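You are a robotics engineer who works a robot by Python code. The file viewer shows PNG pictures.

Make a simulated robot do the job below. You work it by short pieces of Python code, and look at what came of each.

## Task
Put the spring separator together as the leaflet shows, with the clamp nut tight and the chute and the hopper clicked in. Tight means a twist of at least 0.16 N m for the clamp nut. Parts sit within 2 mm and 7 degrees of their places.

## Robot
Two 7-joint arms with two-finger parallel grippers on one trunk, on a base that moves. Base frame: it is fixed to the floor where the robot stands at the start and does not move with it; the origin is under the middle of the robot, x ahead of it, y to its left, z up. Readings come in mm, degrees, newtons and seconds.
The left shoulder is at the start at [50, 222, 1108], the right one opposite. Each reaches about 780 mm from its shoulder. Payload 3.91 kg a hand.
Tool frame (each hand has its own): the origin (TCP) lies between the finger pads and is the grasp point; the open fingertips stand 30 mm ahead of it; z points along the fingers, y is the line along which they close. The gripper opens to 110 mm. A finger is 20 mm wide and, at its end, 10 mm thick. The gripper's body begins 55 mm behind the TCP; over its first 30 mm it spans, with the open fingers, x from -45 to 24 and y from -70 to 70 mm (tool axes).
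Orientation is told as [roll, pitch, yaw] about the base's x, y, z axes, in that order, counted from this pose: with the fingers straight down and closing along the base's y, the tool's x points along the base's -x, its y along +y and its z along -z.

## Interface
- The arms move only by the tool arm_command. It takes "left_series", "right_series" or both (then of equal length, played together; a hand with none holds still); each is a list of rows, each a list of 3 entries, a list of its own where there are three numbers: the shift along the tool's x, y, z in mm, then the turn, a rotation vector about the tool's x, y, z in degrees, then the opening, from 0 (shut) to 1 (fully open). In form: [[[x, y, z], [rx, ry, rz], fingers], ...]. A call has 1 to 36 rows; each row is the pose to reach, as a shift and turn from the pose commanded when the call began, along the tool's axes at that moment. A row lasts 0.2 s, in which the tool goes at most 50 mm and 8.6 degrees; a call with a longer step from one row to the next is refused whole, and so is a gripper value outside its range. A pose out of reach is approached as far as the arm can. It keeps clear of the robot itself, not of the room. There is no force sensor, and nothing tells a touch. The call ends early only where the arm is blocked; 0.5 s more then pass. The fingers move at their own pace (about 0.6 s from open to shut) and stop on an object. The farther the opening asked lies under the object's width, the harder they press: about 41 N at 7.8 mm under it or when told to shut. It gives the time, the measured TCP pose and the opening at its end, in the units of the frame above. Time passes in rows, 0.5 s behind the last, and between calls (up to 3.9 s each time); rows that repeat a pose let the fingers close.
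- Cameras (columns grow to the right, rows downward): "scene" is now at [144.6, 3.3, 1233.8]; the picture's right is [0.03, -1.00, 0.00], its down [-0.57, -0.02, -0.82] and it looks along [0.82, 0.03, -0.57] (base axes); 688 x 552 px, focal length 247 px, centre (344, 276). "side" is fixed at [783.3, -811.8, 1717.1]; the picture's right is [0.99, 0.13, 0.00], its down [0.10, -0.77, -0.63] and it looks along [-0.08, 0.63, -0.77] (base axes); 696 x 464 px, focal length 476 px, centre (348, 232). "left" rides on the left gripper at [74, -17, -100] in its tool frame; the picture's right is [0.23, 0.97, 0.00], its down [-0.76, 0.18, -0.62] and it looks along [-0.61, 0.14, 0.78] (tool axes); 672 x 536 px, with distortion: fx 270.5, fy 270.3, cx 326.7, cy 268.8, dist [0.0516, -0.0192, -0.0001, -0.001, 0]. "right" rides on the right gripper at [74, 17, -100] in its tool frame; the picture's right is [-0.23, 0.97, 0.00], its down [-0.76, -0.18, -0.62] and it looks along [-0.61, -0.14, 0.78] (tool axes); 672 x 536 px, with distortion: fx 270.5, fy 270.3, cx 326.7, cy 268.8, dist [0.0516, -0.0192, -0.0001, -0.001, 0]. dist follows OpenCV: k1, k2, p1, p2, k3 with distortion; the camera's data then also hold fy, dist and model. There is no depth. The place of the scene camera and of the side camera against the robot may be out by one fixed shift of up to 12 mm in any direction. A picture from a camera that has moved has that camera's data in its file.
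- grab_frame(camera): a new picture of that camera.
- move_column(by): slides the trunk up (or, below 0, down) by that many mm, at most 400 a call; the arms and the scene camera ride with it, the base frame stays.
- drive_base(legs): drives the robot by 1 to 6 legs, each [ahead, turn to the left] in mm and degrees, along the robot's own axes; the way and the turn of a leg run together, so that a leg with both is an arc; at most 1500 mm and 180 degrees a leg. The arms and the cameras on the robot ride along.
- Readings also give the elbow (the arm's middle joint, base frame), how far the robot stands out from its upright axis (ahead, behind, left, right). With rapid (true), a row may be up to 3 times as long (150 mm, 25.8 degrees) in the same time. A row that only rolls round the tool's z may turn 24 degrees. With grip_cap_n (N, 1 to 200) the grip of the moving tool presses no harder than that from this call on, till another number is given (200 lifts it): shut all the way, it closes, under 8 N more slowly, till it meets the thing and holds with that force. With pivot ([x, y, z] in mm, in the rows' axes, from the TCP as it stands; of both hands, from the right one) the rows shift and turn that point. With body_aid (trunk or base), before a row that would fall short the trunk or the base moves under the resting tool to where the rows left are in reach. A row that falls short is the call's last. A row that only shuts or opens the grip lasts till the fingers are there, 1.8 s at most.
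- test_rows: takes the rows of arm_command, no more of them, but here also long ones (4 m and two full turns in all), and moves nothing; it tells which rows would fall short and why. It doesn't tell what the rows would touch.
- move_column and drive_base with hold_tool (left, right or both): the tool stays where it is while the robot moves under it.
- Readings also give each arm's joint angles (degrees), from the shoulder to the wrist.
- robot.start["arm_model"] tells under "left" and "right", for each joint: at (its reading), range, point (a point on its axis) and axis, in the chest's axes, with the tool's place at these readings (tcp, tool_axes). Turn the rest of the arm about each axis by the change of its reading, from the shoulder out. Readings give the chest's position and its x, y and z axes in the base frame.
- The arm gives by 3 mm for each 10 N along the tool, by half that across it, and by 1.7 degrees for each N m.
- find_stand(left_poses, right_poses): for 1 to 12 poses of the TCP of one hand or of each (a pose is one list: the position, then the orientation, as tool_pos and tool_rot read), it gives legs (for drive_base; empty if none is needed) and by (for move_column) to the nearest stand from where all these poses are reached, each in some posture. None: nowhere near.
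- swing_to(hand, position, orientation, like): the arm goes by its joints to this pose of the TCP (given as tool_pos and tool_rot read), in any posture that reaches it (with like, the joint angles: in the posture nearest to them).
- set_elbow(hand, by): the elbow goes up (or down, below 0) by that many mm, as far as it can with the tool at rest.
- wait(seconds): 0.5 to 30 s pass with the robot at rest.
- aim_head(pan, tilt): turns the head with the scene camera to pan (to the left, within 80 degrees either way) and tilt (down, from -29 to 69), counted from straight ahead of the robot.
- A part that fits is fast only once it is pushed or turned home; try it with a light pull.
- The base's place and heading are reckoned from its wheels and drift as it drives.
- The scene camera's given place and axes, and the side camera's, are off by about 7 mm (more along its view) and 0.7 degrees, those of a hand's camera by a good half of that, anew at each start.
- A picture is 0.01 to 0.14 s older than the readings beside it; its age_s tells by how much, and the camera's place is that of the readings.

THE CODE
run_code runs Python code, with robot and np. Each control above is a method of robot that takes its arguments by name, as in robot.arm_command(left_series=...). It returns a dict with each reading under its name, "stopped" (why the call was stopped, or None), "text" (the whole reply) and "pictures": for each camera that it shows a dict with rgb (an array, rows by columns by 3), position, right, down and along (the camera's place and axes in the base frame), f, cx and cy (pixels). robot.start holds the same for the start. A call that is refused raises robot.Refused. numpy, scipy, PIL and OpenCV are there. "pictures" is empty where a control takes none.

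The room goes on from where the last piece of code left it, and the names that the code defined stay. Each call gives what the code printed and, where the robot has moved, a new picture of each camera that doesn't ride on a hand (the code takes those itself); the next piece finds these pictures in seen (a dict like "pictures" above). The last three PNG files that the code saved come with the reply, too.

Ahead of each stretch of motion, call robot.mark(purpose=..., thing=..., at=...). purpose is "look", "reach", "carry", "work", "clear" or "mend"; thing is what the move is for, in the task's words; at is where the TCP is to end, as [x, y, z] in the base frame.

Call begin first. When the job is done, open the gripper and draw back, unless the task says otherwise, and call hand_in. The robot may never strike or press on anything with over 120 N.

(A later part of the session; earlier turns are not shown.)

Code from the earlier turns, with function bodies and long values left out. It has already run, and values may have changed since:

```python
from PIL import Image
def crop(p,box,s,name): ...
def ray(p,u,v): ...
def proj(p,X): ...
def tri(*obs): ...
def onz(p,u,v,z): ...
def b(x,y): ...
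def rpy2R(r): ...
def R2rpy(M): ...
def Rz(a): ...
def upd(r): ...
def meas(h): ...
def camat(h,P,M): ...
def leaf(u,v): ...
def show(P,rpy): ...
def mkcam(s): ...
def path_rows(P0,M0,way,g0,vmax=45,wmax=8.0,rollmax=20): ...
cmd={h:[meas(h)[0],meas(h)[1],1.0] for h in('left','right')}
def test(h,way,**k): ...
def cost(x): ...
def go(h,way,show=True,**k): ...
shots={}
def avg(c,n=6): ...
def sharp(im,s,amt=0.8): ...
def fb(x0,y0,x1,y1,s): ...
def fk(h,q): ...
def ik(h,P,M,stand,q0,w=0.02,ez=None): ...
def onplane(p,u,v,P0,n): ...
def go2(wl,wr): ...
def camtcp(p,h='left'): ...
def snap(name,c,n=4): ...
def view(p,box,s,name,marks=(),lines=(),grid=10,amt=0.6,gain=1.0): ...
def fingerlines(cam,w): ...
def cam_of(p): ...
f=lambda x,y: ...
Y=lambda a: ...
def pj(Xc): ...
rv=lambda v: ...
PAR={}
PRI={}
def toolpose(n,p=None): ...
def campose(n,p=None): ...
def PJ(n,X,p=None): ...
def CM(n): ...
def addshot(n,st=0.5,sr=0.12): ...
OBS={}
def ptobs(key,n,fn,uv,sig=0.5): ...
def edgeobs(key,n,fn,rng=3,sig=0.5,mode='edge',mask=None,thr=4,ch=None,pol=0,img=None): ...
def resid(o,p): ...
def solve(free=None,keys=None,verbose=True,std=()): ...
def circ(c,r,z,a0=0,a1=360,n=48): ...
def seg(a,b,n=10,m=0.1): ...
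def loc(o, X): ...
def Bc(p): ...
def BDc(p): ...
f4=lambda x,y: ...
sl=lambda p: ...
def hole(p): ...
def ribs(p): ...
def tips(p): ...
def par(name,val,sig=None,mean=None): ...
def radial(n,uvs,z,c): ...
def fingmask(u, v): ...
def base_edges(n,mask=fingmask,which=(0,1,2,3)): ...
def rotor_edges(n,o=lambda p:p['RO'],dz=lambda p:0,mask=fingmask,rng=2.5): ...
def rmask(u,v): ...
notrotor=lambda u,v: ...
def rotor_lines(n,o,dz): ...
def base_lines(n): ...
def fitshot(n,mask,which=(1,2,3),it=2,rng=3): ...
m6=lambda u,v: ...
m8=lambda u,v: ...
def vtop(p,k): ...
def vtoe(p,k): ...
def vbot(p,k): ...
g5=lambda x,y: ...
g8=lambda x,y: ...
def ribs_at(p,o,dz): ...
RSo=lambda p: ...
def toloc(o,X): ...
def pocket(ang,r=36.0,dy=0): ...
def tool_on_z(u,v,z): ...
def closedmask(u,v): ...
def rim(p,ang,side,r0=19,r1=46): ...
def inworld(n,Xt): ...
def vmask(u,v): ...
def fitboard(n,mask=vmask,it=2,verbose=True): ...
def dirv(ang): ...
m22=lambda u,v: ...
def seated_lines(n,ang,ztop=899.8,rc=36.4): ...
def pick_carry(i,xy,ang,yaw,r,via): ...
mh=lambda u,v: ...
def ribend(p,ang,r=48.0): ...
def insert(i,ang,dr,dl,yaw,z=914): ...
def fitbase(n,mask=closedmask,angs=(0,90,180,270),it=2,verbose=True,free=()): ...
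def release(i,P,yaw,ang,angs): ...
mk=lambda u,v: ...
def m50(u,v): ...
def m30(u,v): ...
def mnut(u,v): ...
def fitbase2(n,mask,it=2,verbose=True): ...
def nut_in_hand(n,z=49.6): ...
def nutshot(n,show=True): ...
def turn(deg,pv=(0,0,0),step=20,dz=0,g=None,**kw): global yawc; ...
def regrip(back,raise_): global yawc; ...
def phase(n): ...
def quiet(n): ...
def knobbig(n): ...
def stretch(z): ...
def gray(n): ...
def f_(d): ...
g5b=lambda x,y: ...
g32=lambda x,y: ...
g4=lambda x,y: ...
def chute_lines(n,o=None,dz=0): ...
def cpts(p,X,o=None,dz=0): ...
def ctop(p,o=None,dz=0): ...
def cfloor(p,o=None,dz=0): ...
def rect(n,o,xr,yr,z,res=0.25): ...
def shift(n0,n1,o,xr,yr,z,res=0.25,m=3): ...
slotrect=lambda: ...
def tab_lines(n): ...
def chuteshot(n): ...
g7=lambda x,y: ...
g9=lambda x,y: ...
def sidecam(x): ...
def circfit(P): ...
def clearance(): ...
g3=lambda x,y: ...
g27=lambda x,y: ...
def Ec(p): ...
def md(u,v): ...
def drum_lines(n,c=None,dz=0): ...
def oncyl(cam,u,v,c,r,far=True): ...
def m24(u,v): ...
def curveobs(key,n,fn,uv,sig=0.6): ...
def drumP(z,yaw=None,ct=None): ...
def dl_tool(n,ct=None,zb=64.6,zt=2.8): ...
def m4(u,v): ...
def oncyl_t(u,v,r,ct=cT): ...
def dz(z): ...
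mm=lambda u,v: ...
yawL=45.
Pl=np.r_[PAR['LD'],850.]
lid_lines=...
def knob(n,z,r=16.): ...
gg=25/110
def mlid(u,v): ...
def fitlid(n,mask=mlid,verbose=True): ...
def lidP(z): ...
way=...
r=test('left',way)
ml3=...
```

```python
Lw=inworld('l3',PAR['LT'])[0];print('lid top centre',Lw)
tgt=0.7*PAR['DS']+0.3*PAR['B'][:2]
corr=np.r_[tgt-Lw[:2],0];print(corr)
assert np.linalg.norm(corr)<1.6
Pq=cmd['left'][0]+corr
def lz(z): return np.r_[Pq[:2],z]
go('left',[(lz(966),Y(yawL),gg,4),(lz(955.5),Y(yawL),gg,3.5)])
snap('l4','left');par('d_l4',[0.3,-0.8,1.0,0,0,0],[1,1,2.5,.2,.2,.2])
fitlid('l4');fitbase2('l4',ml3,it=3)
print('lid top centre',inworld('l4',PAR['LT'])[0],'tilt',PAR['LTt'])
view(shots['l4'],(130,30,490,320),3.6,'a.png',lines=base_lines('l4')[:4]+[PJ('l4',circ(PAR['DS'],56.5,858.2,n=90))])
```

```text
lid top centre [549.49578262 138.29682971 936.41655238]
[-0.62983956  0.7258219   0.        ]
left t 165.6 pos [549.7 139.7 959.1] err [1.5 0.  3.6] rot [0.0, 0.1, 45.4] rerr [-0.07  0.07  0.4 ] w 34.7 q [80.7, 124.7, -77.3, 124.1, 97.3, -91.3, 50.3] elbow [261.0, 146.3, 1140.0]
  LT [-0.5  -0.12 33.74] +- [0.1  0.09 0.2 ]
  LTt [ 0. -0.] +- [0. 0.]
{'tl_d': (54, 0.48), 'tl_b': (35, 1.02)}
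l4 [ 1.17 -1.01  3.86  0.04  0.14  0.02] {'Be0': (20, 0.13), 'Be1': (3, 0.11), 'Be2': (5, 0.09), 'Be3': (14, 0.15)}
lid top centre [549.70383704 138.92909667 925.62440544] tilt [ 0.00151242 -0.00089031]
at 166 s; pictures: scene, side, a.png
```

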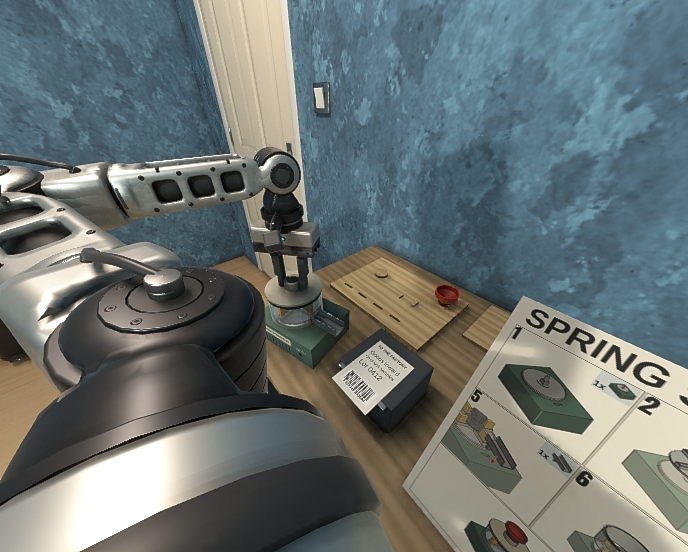

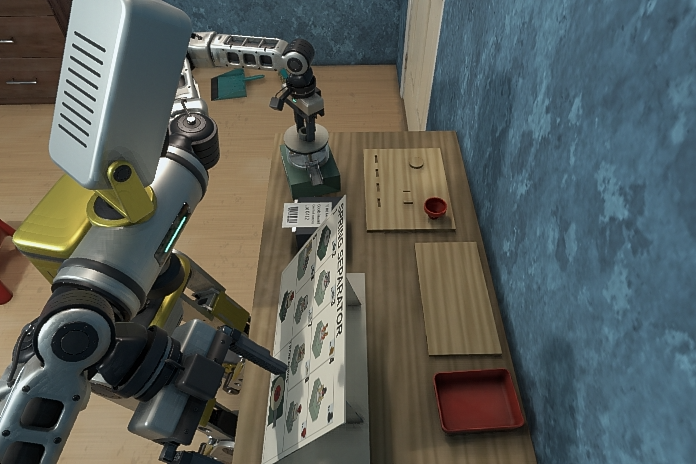

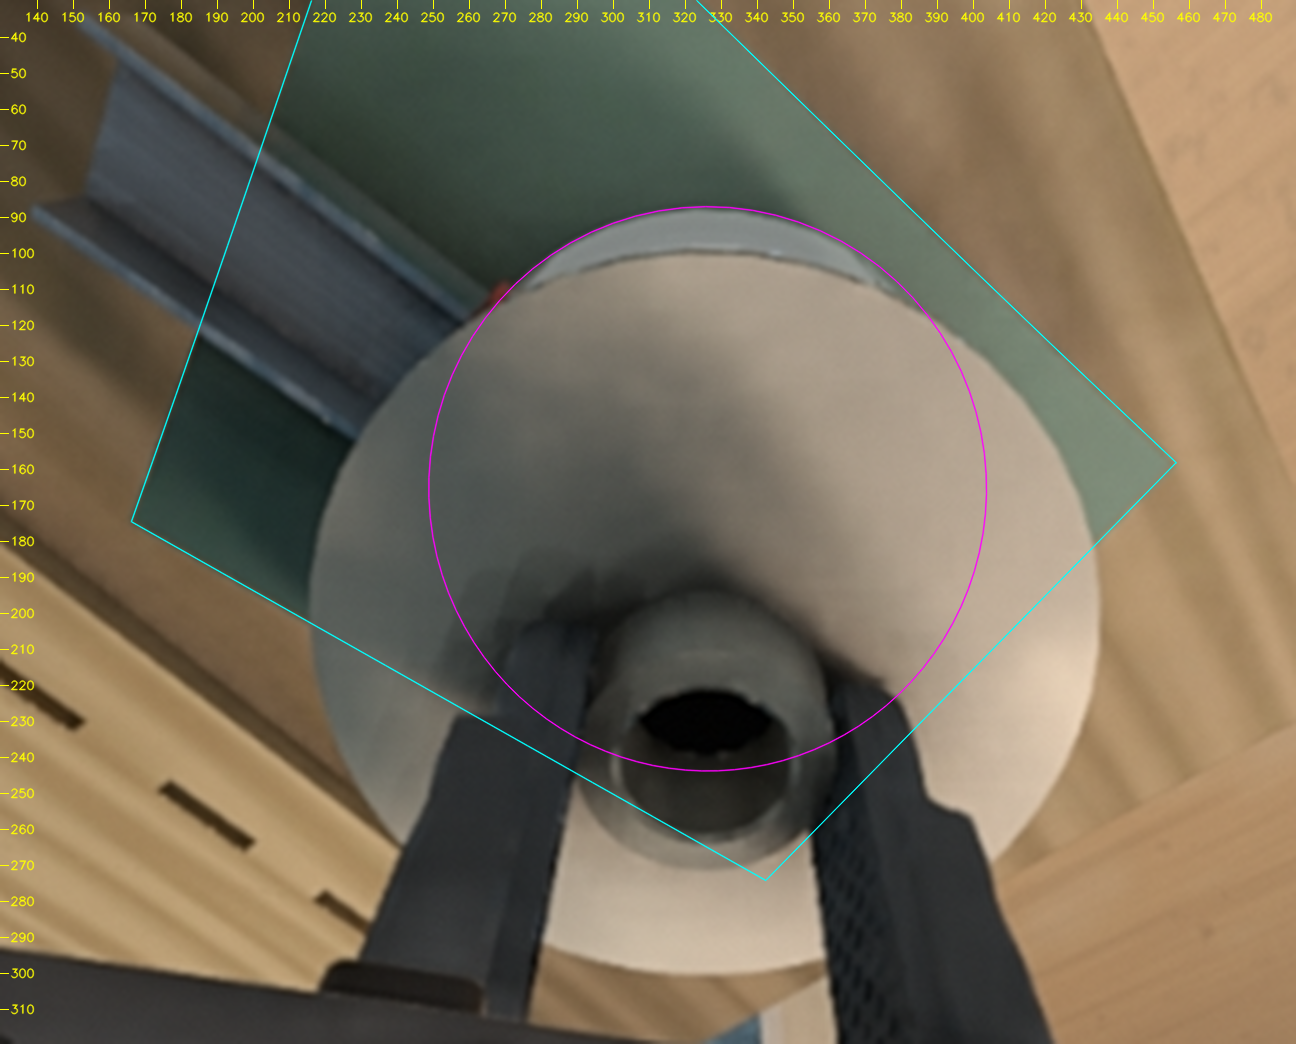

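```python
Pq2=cmd['left'][0]+[-0.4,-0.1,0];Pq2[2]=957.8
robot.mark(purpose='clear',thing='lid',at=[float(Pq2[0]),float(Pq2[1]),1000.])
go('left',[(Pq2,Y(yawL),gg),(Pq2,Y(yawL),50/110),(np.r_[Pq2[:2],1000],Y(yawL),66/110,22)])
snap('l5','left');addshot('l5',0.8,0.15)
def m66(u,v): return v<288+(u-100)*0.148-4 and not(v>186 and 240-(v-186)*.65<u<268-(v-186)*.25) and not(v>220 and 378+(v-220)*.1<u<412+(v-220)*.7)
par('LS',[548.6,138.9,925.3])
cm=CM('l5')
fitbase2('l5',lambda u,v:m66(u,v) and np.linalg.norm(onz(cm,u,v,925)[:2]-PAR['B'][:2])>61,it=3)
def fitLS(n,mask,verbose=True):
    for it in range(3):
        edgeobs('ls_d'+n,n,lambda p:circ(p['LS'],PAR['LDd'][0],p['LS'][2],n=72),rng=3,sig=0.35,thr=3,mask=mask)
        solve(free=['LS'],keys=['ls_d'+n],verbose=(verbose and it==2))
fitLS('l5',m66)
view(shots['l5'],(130,30,490,320),3.6,'a.png',lines=base_lines('l5')[:4]+[PJ('l5',circ(PAR['B'],56.5,858.2,n=90))]+lid_lines('l5',PAR['LS'],PAR['LS'][2]-PAR['LDd'][1]))
```

```text
left t 167.1 pos [546.4 140.3 999.7] err [-1.4  0.7 -0.3] rot [0.0, 0.1, 45.4] rerr [-0.07  0.07  0.4 ] w 65.8 q [83.4, 123.9, -71.0, 123.0, 100.6, -99.3, 50.9] elbow [262.5, 147.0, 1140.7]
l5 [ 0.03 -0.79  0.22 -0.06  0.06  0.03] {'Be0': (21, 0.19), 'Be1': (3, 0.09), 'Be2': (5, 0.1), 'Be3': (15, 0.33)}
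  LS [549.68 138.84 925.92] +- [0.13 0.13 0.32]
{'ls_dl5': (58, 0.2)}
at 167 s; pictures: scene, side, a.png
```

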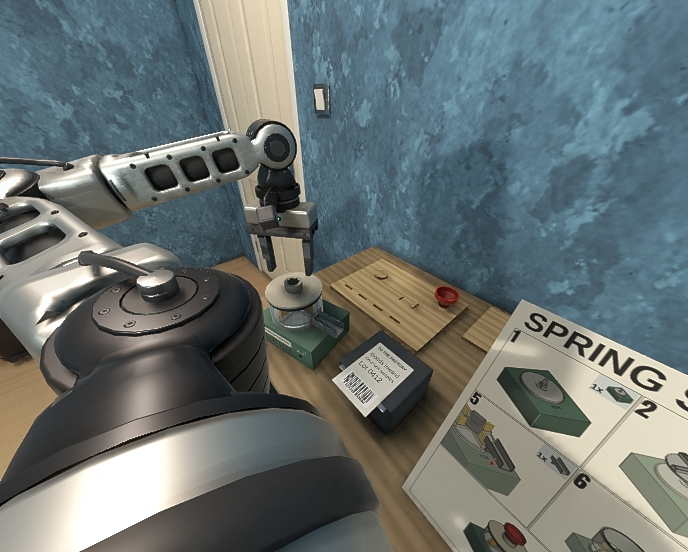

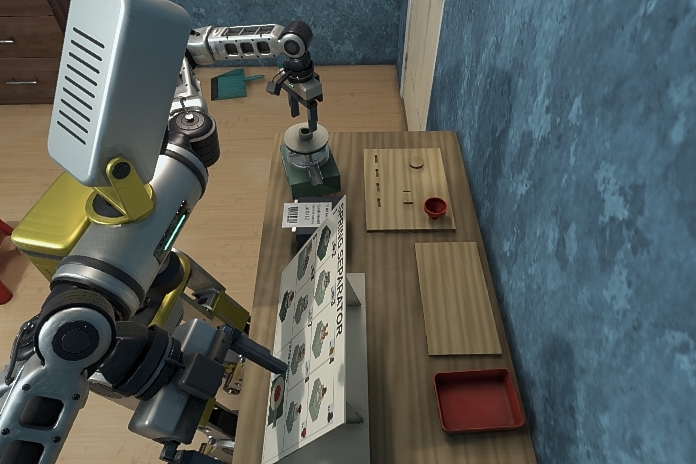

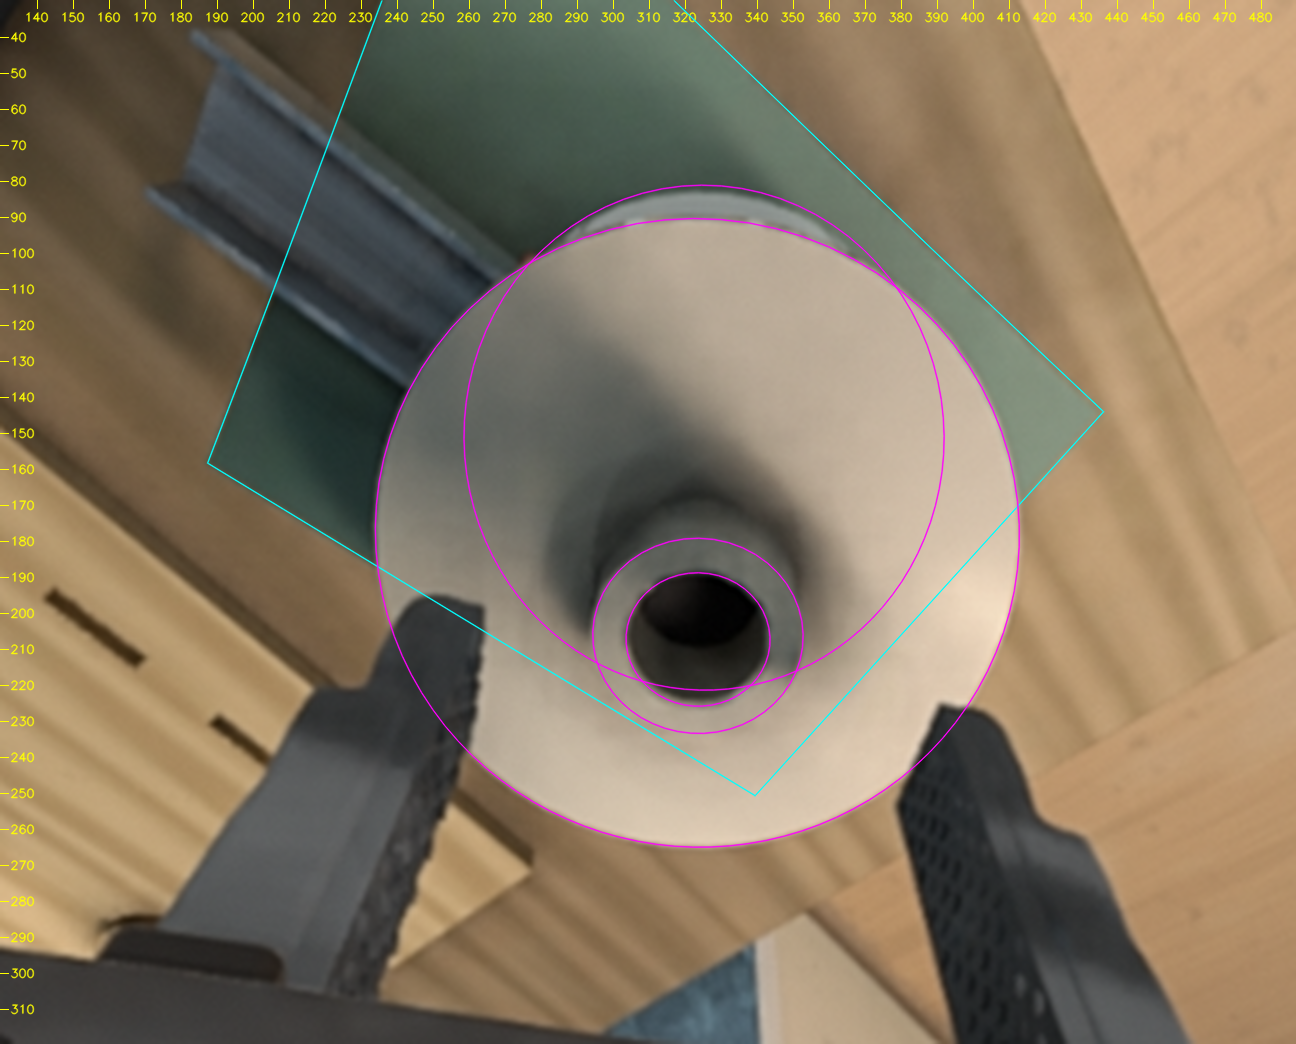

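```python
H0=np.array([890,8,848.])
tiles=[]
for n in ['v4a','n1','n2','d1','d2','n3']:
    uv=PJ(n,H0)[0];print(n,uv,CM(n)['position'].round())
    u,v=uv.round().astype(int)
    z=view(shots[n],(u-52,v-52,u+52,v+52),4,None,gain=1.4)
    t=np.zeros((416,416,3),np.uint8);t[:z.shape[0],:z.shape[1]]=z[:416,:416];tiles.append(t)
Image.fromarray(np.vstack([np.hstack(tiles[:3]),np.hstack(tiles[3:])])).save('a.png')
view(shots['d2'],(480,270,580,350),12,'b.png',gain=1.5)
```

```text
v4a [498.87550074 324.5522411 ] [724. 103. 972.]
n1 [178.88694019 237.65297306] [ 761.  -78. 1023.]
n2 [185.51830241 215.61600139] [820. -78. 992.]
d1 [439.43630996 230.99794297] [ 809. -118. 1044.]
d2 [526.00390795 316.43261685] [ 866. -264. 1023.]
n3 [ 68.99020408 161.87265792] [791. -75. 982.]
at 167 s; pictures: a.png, b.png
```

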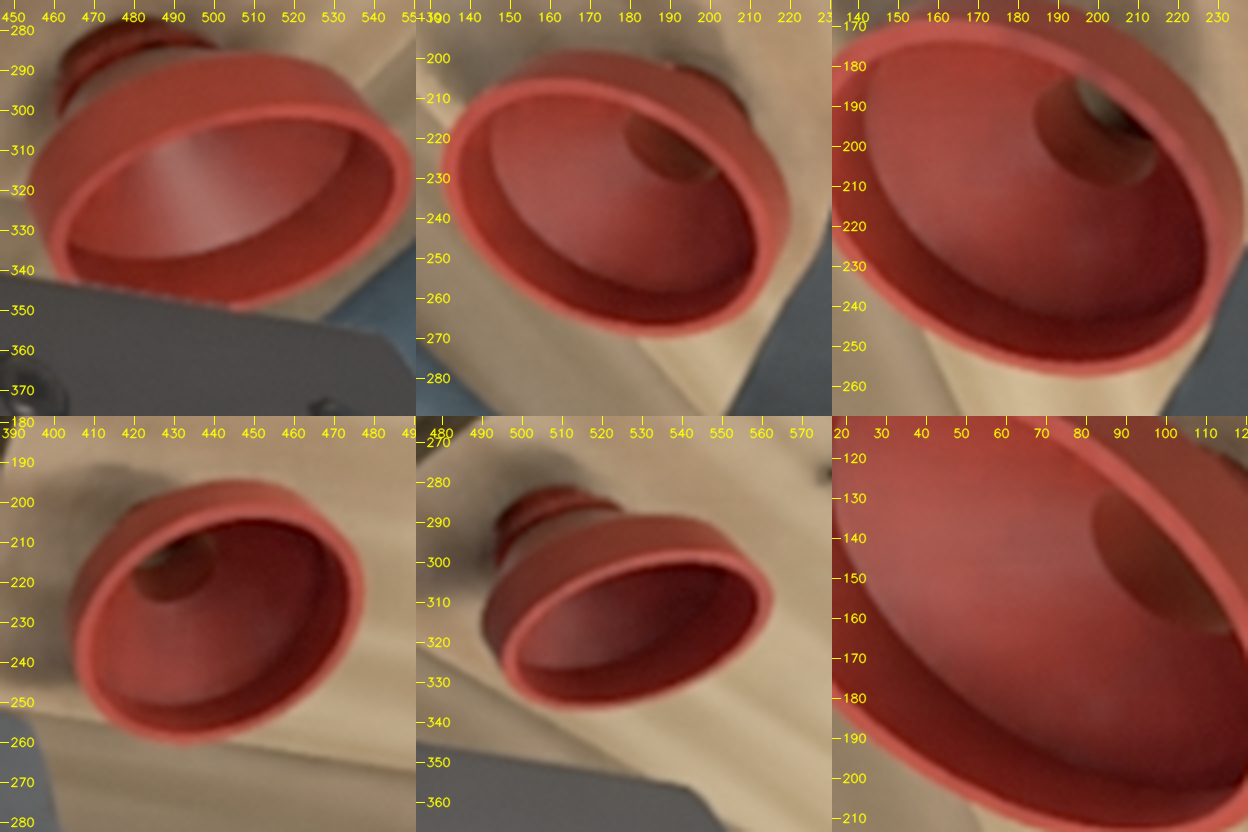

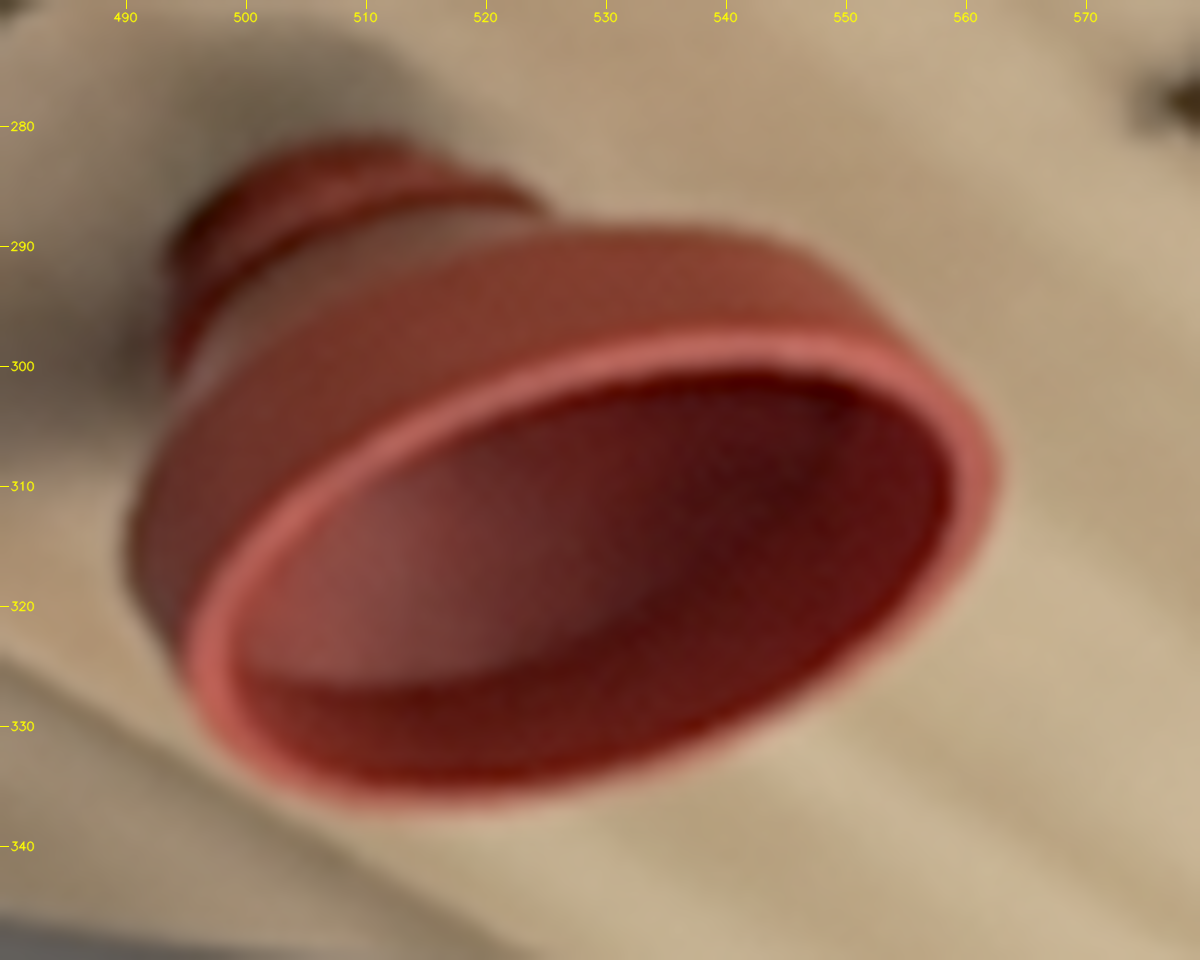

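```python
print(tri((CM('d1'),441.5,230.5),(CM('d2'),529,317),(CM('n1'),175.5,237),(CM('v4a'),503,324)))
par('H',[891.5,7.5]);par('Ht',[29.,26.,850.])
HS={'d1':md,'d2':md,'n1':lambda u,v:v<280,'n2':lambda u,v:v<280 and u<232,'v4a':lambda u,v:v<288+(u-100)*0.148-4}
man={'d2':[(495,324),(500,333.5),(515,337.5),(535,334.5),(552,325),(562.5,309),(555,299),(540,296.5),(520,301),(503,311.5)],
     'd1':[(405,232),(410,251),(432,261),(460,251),(477.5,222),(468,205),(445,200),(420,210)],
     'n1':[(133,226),(143,250),(165,265.5),(187,270),(208,263),(216.5,245),(205,222),(180,208),(158,205),(140,211)]}
for it in range(3):
    for n in man: curveobs('hm'+n,n,lambda p:circ(p['H'],p['Ht'][0],p['Ht'][2],n=720),man[n],1.0)
    solve(free=['H','Ht'],keys=['hm'+n for n in man],verbose=(it==2))
for n in man: OBS.pop('hm'+n)
PAR['Ht'][1]=PAR['Ht'][0]-3
for it in range(3):
    for n in HS:
        cm=CM(n);a0=np.degrees(np.arctan2(*(PAR['H']-cm['position'][:2])[::-1]))
        edgeobs('ho'+n,n,lambda p,a0=a0:circ(p['H'],p['Ht'][0],p['Ht'][2],a0-80,a0+80,24),rng=1.8,sig=0.35,mask=HS[n],thr=3)
        edgeobs('hn'+n,n,lambda p,a0=a0:circ(p['H'],p['Ht'][0],p['Ht'][2],a0+120,a0+240,18),rng=1.5,sig=0.5,mask=HS[n],thr=3)
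        edgeobs('hi'+n,n,lambda p:circ(p['H'],p['Ht'][1],p['Ht'][2],n=48),rng=1.5,sig=0.35,mask=HS[n],thr=4)
    solve(free=['H','Ht'],keys=[k for k in OBS if k[:2] in('ho','hn','hi') and OBS[k]['n'] in HS],verbose=(it==2))
def hop_lines(n,prof,c=None,dz=0):
    c=PAR['H'] if c is None else c
    return [PJ(n,circ(c,r,z+dz,n=60)) for r,z in prof]
r0,ri,zt=PAR['Ht']
prof=[(r0,zt),(r0,zt-12),(16,822),(16,819),(11.5,810.4)]
view(shots['d2'],(480,270,580,350),12,'b.png',gain=1.5,lines=hop_lines('d2',prof))
view(shots['d3'],(510,320,620,400),12,'c.png',gain=1.5,lines=hop_lines('d3',prof))
view(shots['v4a'],(440,265,560,360),10,'a.png',gain=1.5,lines=hop_lines('v4a',prof))
```

```text
(array([889.8,   8.6, 849.1]), [1.1, 1.4, 2.6, 1.9])
  H [890.13   7.63] +- [0.39 0.53]
  Ht [ 28.3   26.   851.08] +- [ 0.23 30.    0.55]
{'hmd2': (10, 0.46), 'hmd1': (8, 0.63), 'hmn1': (10, 0.91)}
  H [891.06   8.24] +- [0.08 0.07]
  Ht [ 28.02  25.46 850.96] +- [0.05 0.06 0.09]
{'hod1': (20, 1.1), 'hnd1': (9, 0.59), 'hid1': (47, 0.88), 'hod2': (22, 1.37), 'hnd2': (12, 0.8), 'hid2': (42, 0.74), 'hon1': (19, 1.1), 'hnn1': (18, 0.49), 'hin1': (48, 0.35), 'hon2': (21, 0.33), 'hnn2': (15, 0.19), 'hin2': (48, 0.4), 'hov4a': (10, 0.71), 'hnv4a': (18, 0.36), 'hiv4a': (33, 0.14)}
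at 167 s; pictures: b.png, c.png, a.png
```

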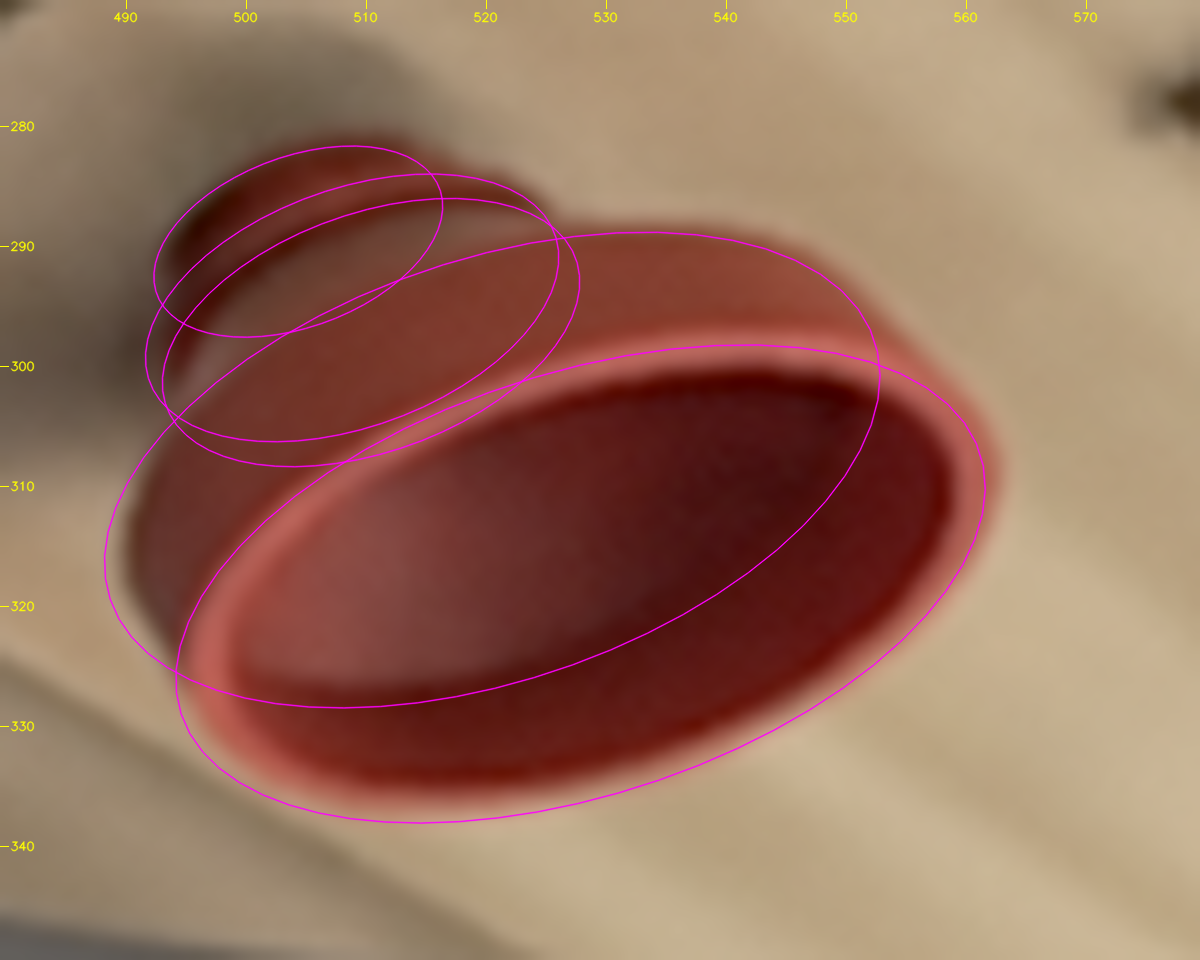

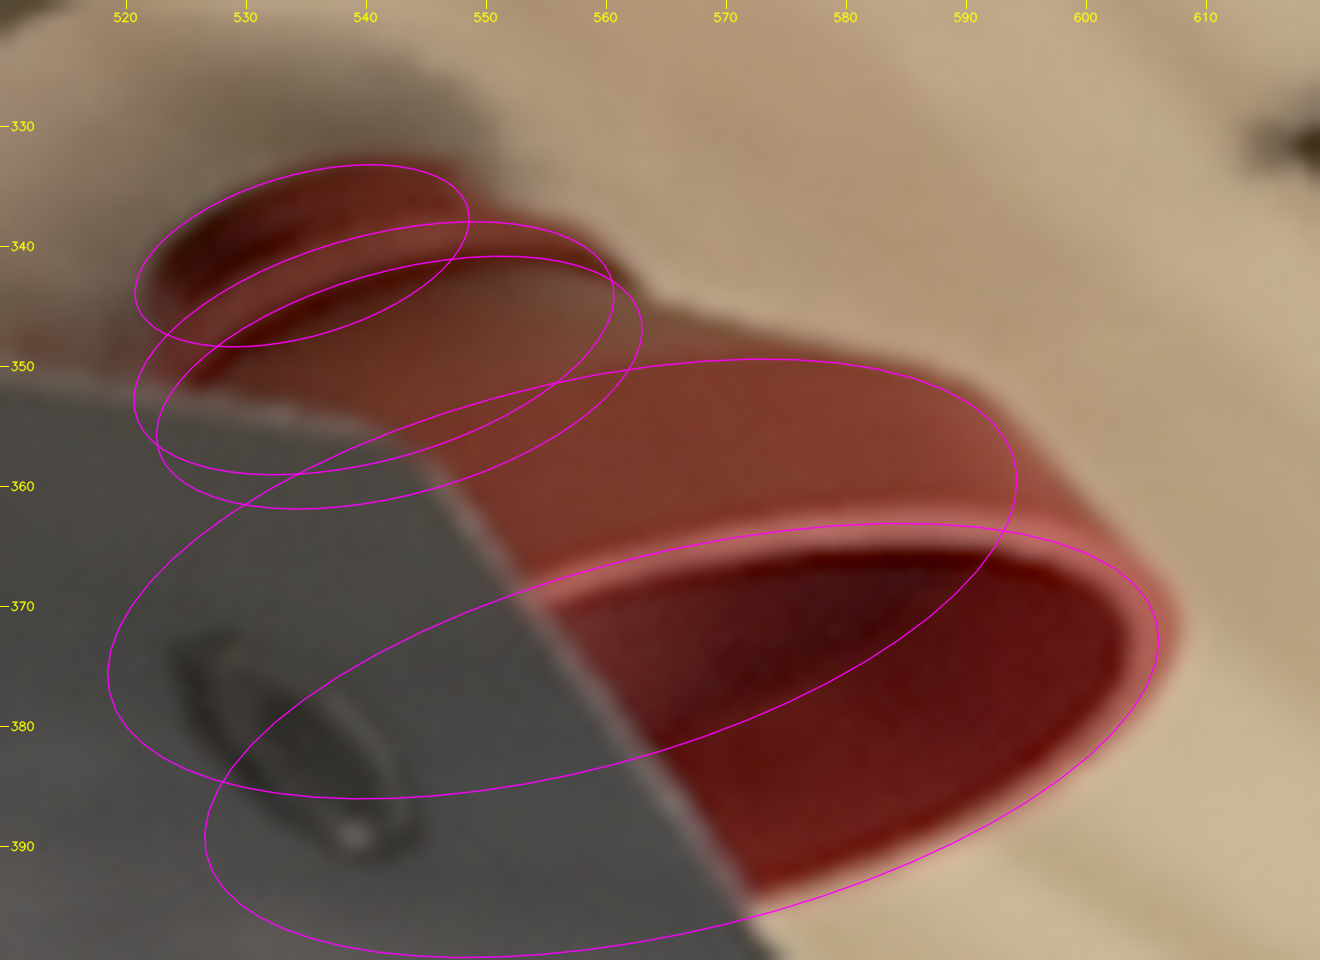

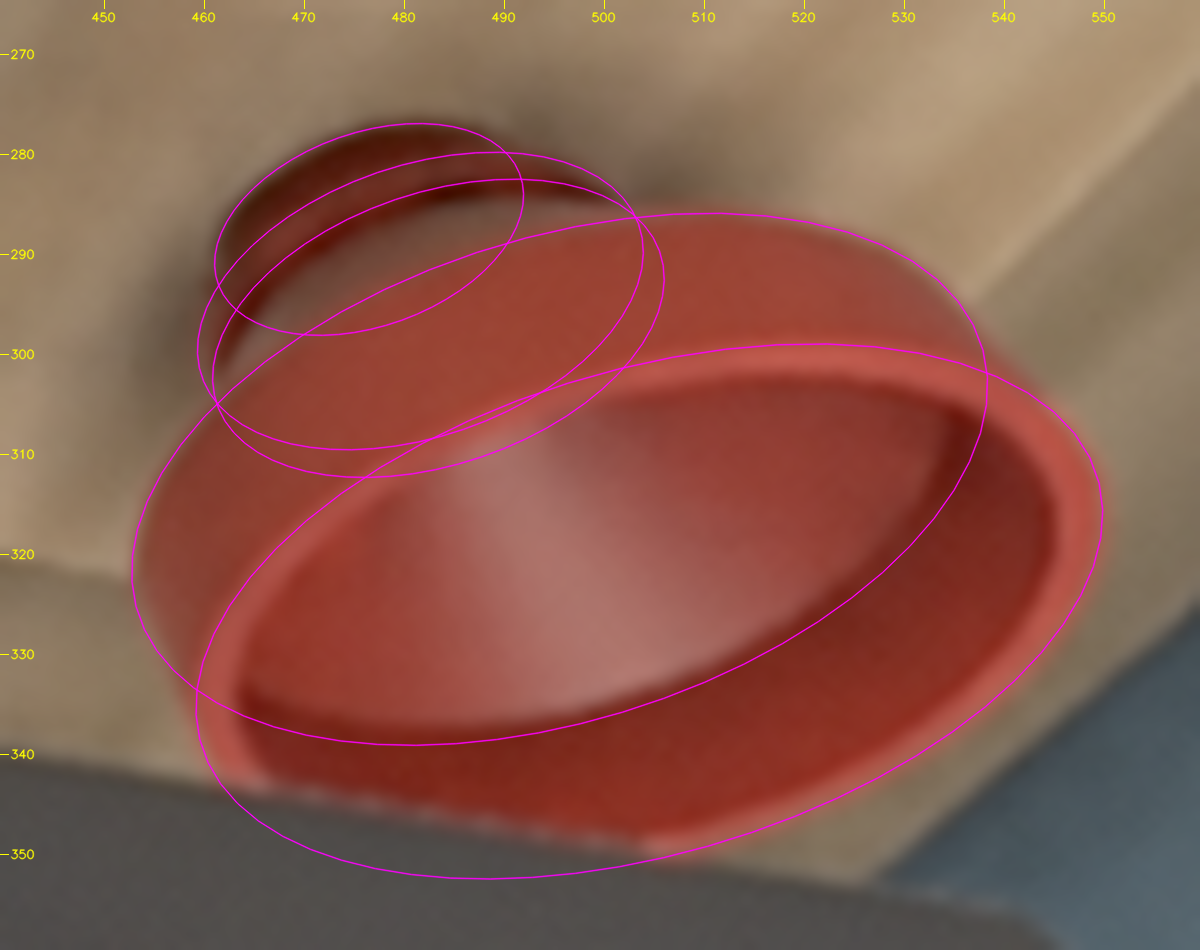

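```python
Ph=np.array([890.8,8.4,858.]);gh=76/110
way=[((700,85,985),Y(yawL),72/110),((868,17,918),Y(yawL),gh),(Ph+[0,0,34],Y(yawL),gh,34),(Ph,Y(yawL),gh,17)]
r=test('left',way)
robot.mark(purpose='reach',thing='hopper',at=Ph.round(1).tolist())
if 'every row is in reach' in r['text']:
    go('left',way)
    snap('h1','left');addshot('h1')
    view(shots['h1'],(190,130,470,330),5,'a.png',lines=hop_lines('h1',[(r0,zt),(ri,zt),(ri,zt-12),(9,822)]),gain=1.4)
```

```text
13 rows: every row is in reach
left t 170.1 pos [891.4   8.5 856.9] err [ 0.6  0.1 -1.1] rot [0.3, -0.1, 44.9] rerr [ 0.28  0.14 -0.1 ] w 75.5 q [73.1, 48.6, -72.5, 61.6, 77.8, -89.0, 61.4] elbow [613.4, 70.4, 1057.8]
at 170 s; pictures: scene, side, a.png
```

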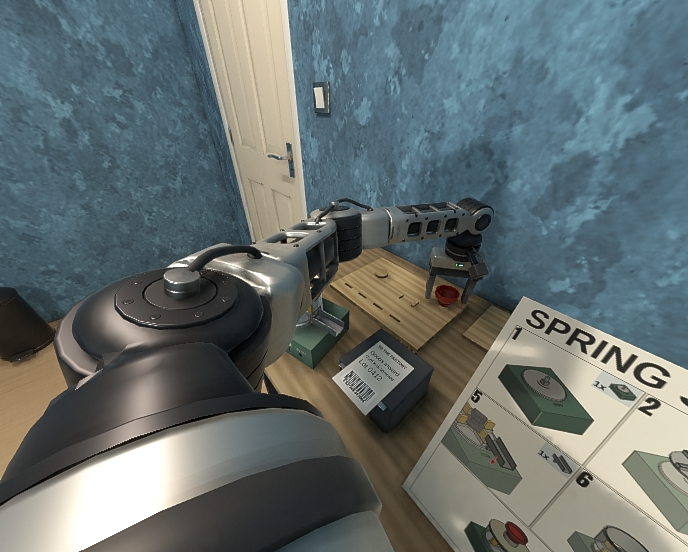

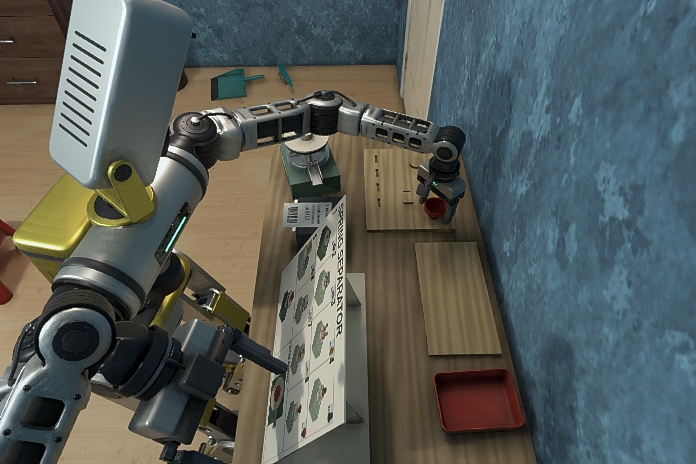

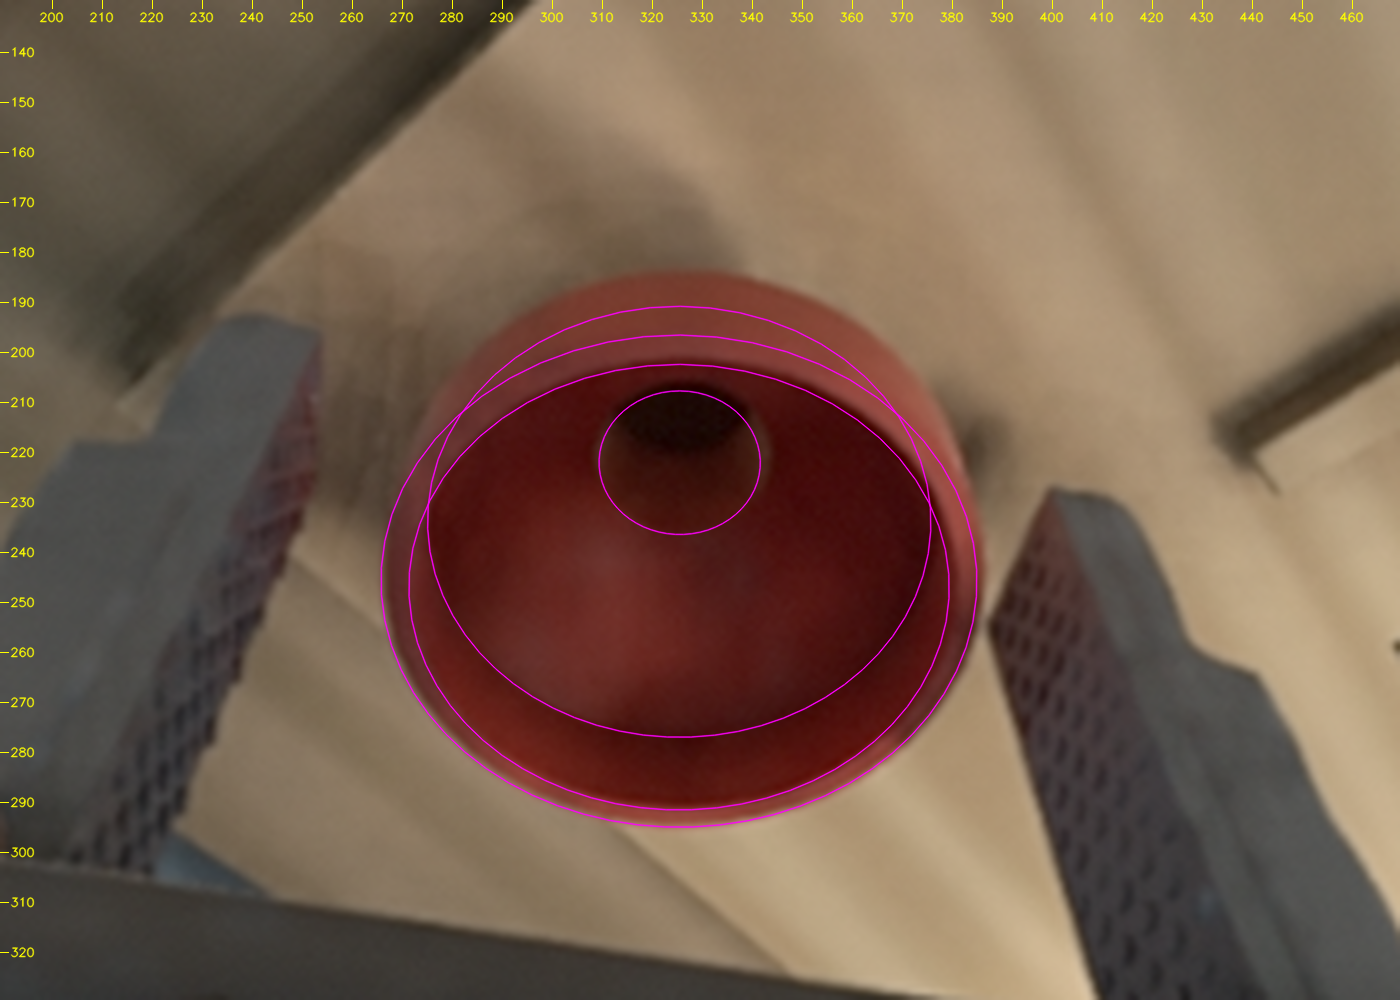

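```python
gq=45/110
go('left',[(Ph,Y(yawL),gq)])
snap('h2','left',n=8);addshot('h2')
par('HT',[0,0,7.]);par('HTt',[0,0.],[0.03,0.03]);par('Hb',[9.2,29.,12.,40.5],[1,3,2,5])
def hc(p,r,dz,a0=0,a1=360,n=48):
    X=circ([0,0],r,dz,a0,a1,n);R=rv(np.degrees([-p['HTt'][1],p['HTt'][0],0]));return X@R.T+p['HT']
def fithop(n,free=('HT','HTt'),verbose=True):
    for it in range(3):
        edgeobs('th_o','tool',lambda p:hc(p,r0,0,115,225,24),rng=2.5,sig=0.35,img=n,thr=3)
        edgeobs('th_i','tool',lambda p:hc(p,ri,0,n=48),rng=2.0,sig=0.35,img=n,thr=1.5)
        edgeobs('th_n','tool',lambda p:hc(p,r0,p['Hb'][2],-70,45,24),rng=2.5,sig=0.35,img=n,thr=2)
        edgeobs('th_b','tool',lambda p:hc(p,p['Hb'][0],p['Hb'][1],n=24),rng=2.0,sig=0.6,img=n,thr=0.6)
        solve(free=list(free),keys=[k for k in ['th_o','th_i','th_n','th_b'] if k in OBS],verbose=(verbose and it==2))
PRI['HTt']=(np.zeros(2),np.array([.003,.003]))
fithop('h1',free=('HT','HTt','Hb'))
PRI['HTt']=(np.zeros(2),np.array([.03,.03]))
fithop('h2');print(np.degrees(PAR['HTt']),'tip',hc(PAR,0,40.5,n=1))
view(shots['h2'],(240,160,420,310),7,'a.png',marks=[OBS[k]['uv'] for k in ['th_o','th_i','th_n','th_b']],gain=1.8)
```

```text
left t 170.7 pos [891.3   8.5 856.9] err [ 0.5  0.1 -1.1] rot [0.3, -0.2, 44.9] rerr [ 0.35  0.07 -0.1 ] w 55.1 q [73.1, 48.6, -72.5, 61.7, 77.8, -89.0, 61.4] elbow [613.4, 70.4, 1057.8]
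  HT [ 0.96 -0.06  6.27] +- [0.19 0.09 0.25]
  HTt [ 0. -0.] +- [0. 0.]
  Hb [ 9.5  29.04 12.16 40.5 ] +- [0.16 0.44 0.39 5.  ]
{'th_o': (24, 0.1), 'th_i': (47, 0.42), 'th_n': (24, 0.19), 'th_b': (23, 0.58)}
  HT [ 0.95 -0.15  5.95] +- [0.12 0.1  0.25]
  HTt [ 0.01 -0.01] +- [0.01 0.01]
{'th_o': (24, 0.09), 'th_i': (47, 0.42), 'th_n': (23, 0.13), 'th_b': (23, 0.78)}
[ 0.31787141 -0.5916651 ] tip [[ 1.1725439  -0.56438667 46.44708594]]
at 171 s; pictures: scene, side, a.png
```

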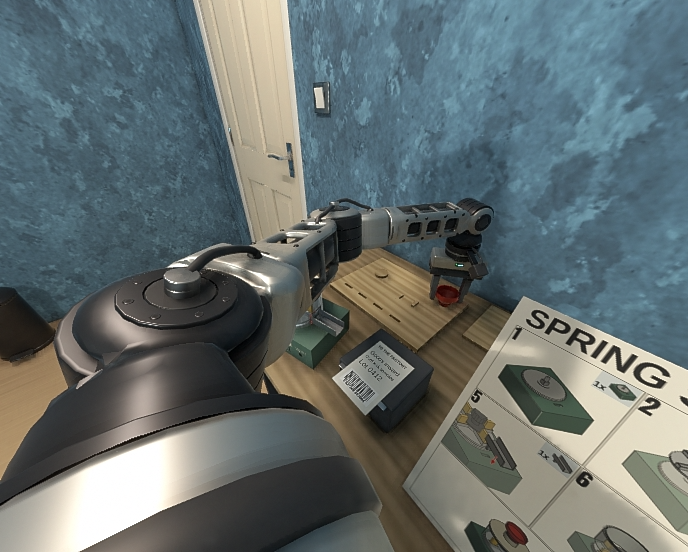

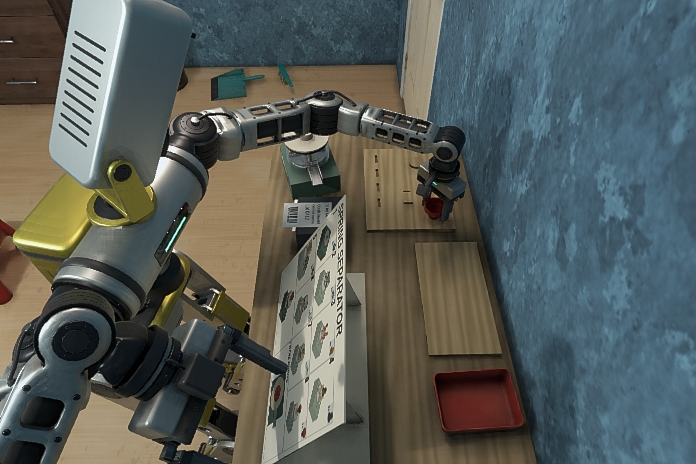

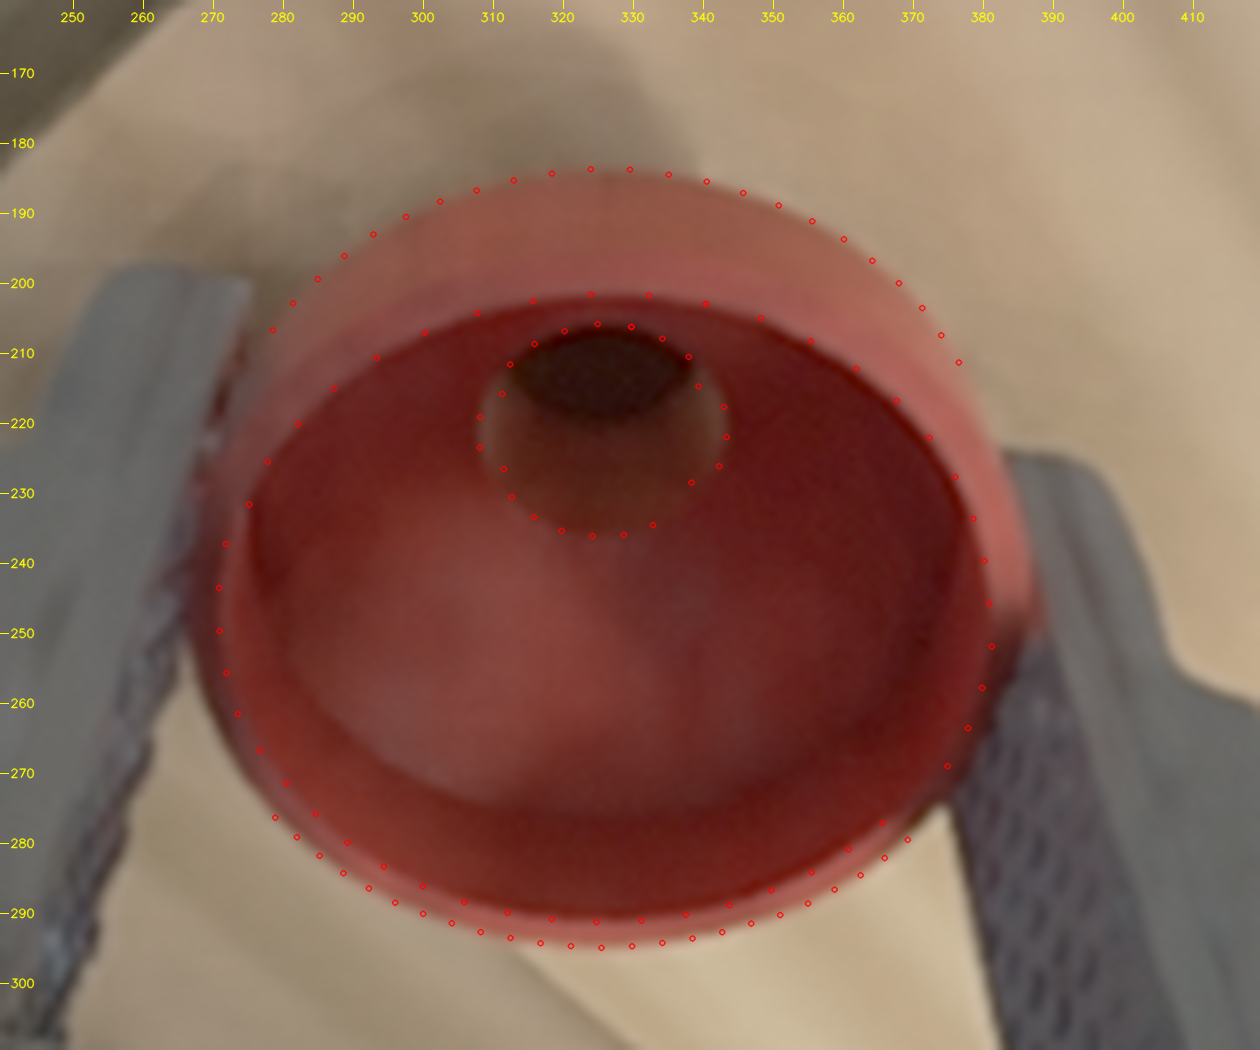

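```python
print('bore end',oncyl(CM('tool'),326,220.2,[1.0,-0.2],9.6))
tipT=np.array([1.05,-0.25,0])
def hopP(z,c=None):
    c=PAR['LS'][:2] if c is None else c
    P=np.r_[c,0]-Y(yawL)@tipT;P[2]=z;return P
zc=PAR['LS'][2]+17.9;print('collar top',zc)
X,_=oncyl(CM('tool'),326,220.2,[1.0,-0.2],9.6);ztip=X[2]
zh=zc+ztip+7
way=[(Ph+[0,0,26],Y(yawL),gq,13),(Ph+[-22,10,78],Y(yawL),gq),((720,80,zh+18),Y(yawL),gq),(hopP(zh+22)+[40,-14,0],Y(yawL),gq),(hopP(zh+14),Y(yawL),gq,25),(hopP(zh),Y(yawL),gq,8)]
print(zh);r=test('left',way)
```

```text
bore end (array([-8.3,  2. , 54.6]), 166.9)
collar top 943.817751934943
1005.417751934943
17 rows: every row is in reach
at 171 s; pictures: scene, side
```

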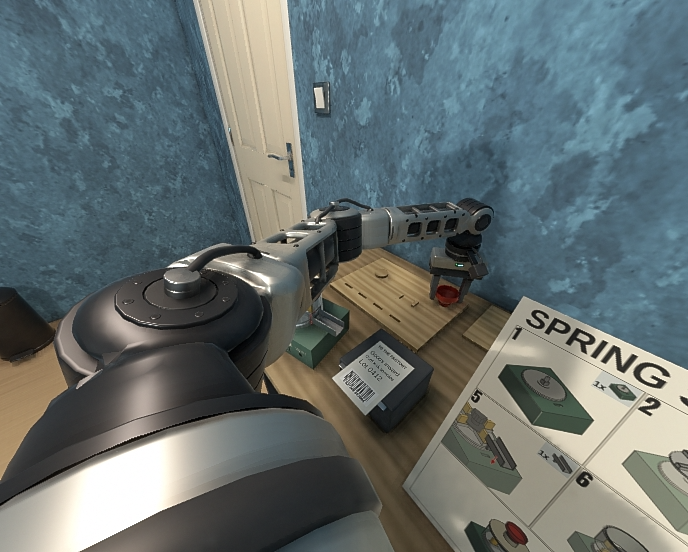

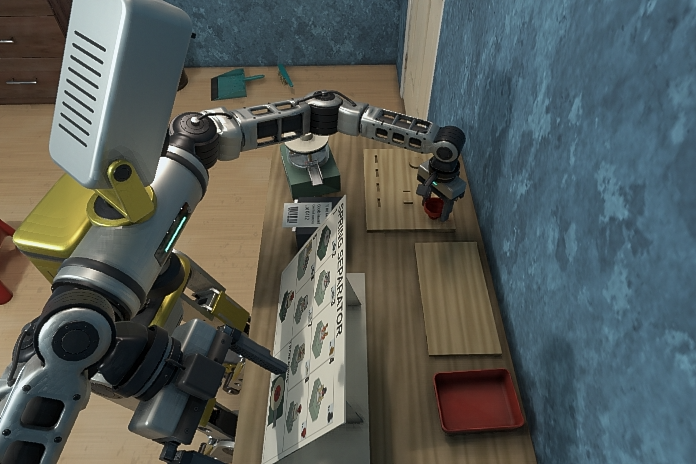

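```python
robot.mark(purpose='carry',thing='hopper',at=hopP(zc+38).round(1).tolist())
go('left',way)
snap('h3','left',n=8);addshot('h3',0.8,0.15)
fithop('h3');print('tilt',np.degrees(PAR['HTt']),'tip',hc(PAR,0,48.5,n=1))
def mh(u,v): return v<288+(u-100)*0.148-4 and not(v>190 and 247-(v-190)*.6<u<279-(v-190)*.2) and not(v>217 and 372<u<404+(v-217)*.65) and ((u-326)/65)**2+((v-240)/61)**2>1
cm=CM('h3')
fitbase2('h3',lambda u,v:mh(u,v) and np.linalg.norm(onz(cm,u,v,925)[:2]-PAR['B'][:2])>61,it=3)
LS0=PAR['LS'].copy();PRI['LS']=(LS0.copy(),np.array([30,30,0.2]))
fitLS('h3',mh)
tip=inworld('h3',hc(PAR,0,48.5,n=1))[0];print('tip',tip,'lid',PAR['LS'],LS0)
view(shots['h3'],(170,50,490,320),4,'a.png',lines=base_lines('h3')[:4]+lid_lines('h3',PAR['LS'],PAR['LS'][2]-PAR['LDd'][1]),gain=1.3)
```

```text
left t 174.5 pos [ 550.2  138.3 1004.8] err [-0.  -1.5 -0.6] rot [0.2, 0.1, 44.9] rerr [ 0.07  0.21 -0.1 ] w 55.1 q [75.8, 124.5, -66.0, 122.1, 103.4, -96.1, 49.9] elbow [261.4, 144.1, 1163.4]
  HT [ 1.01 -0.1   5.83] +- [0.12 0.09 0.25]
  HTt [ 0.01 -0.01] +- [0.01 0.01]
{'th_o': (20, 0.47), 'th_i': (47, 0.39), 'th_n': (24, 0.37), 'th_b': (23, 0.42)}
tilt [ 0.32497605 -0.80188566] tip [[ 1.28128105 -0.77946675 54.3206662 ]]
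h3 [ 0.57 -0.66  0.58 -0.02  0.1  -0.26] {'Be0': (21, 0.12), 'Be1': (3, 0.25), 'Be2': (6, 0.15), 'Be3': (15, 0.17)}
  LS [549.39 138.66 925.92] +- [0.11 0.11 0.19]
{'ls_dh3': (40, 0.56)}
tip [550.35931139 137.62311721 951.68251208] lid [549.39045976 138.66159211 925.9183263 ] [549.67930461 138.83943563 925.91775193]
at 175 s; pictures: scene, side, a.png
```

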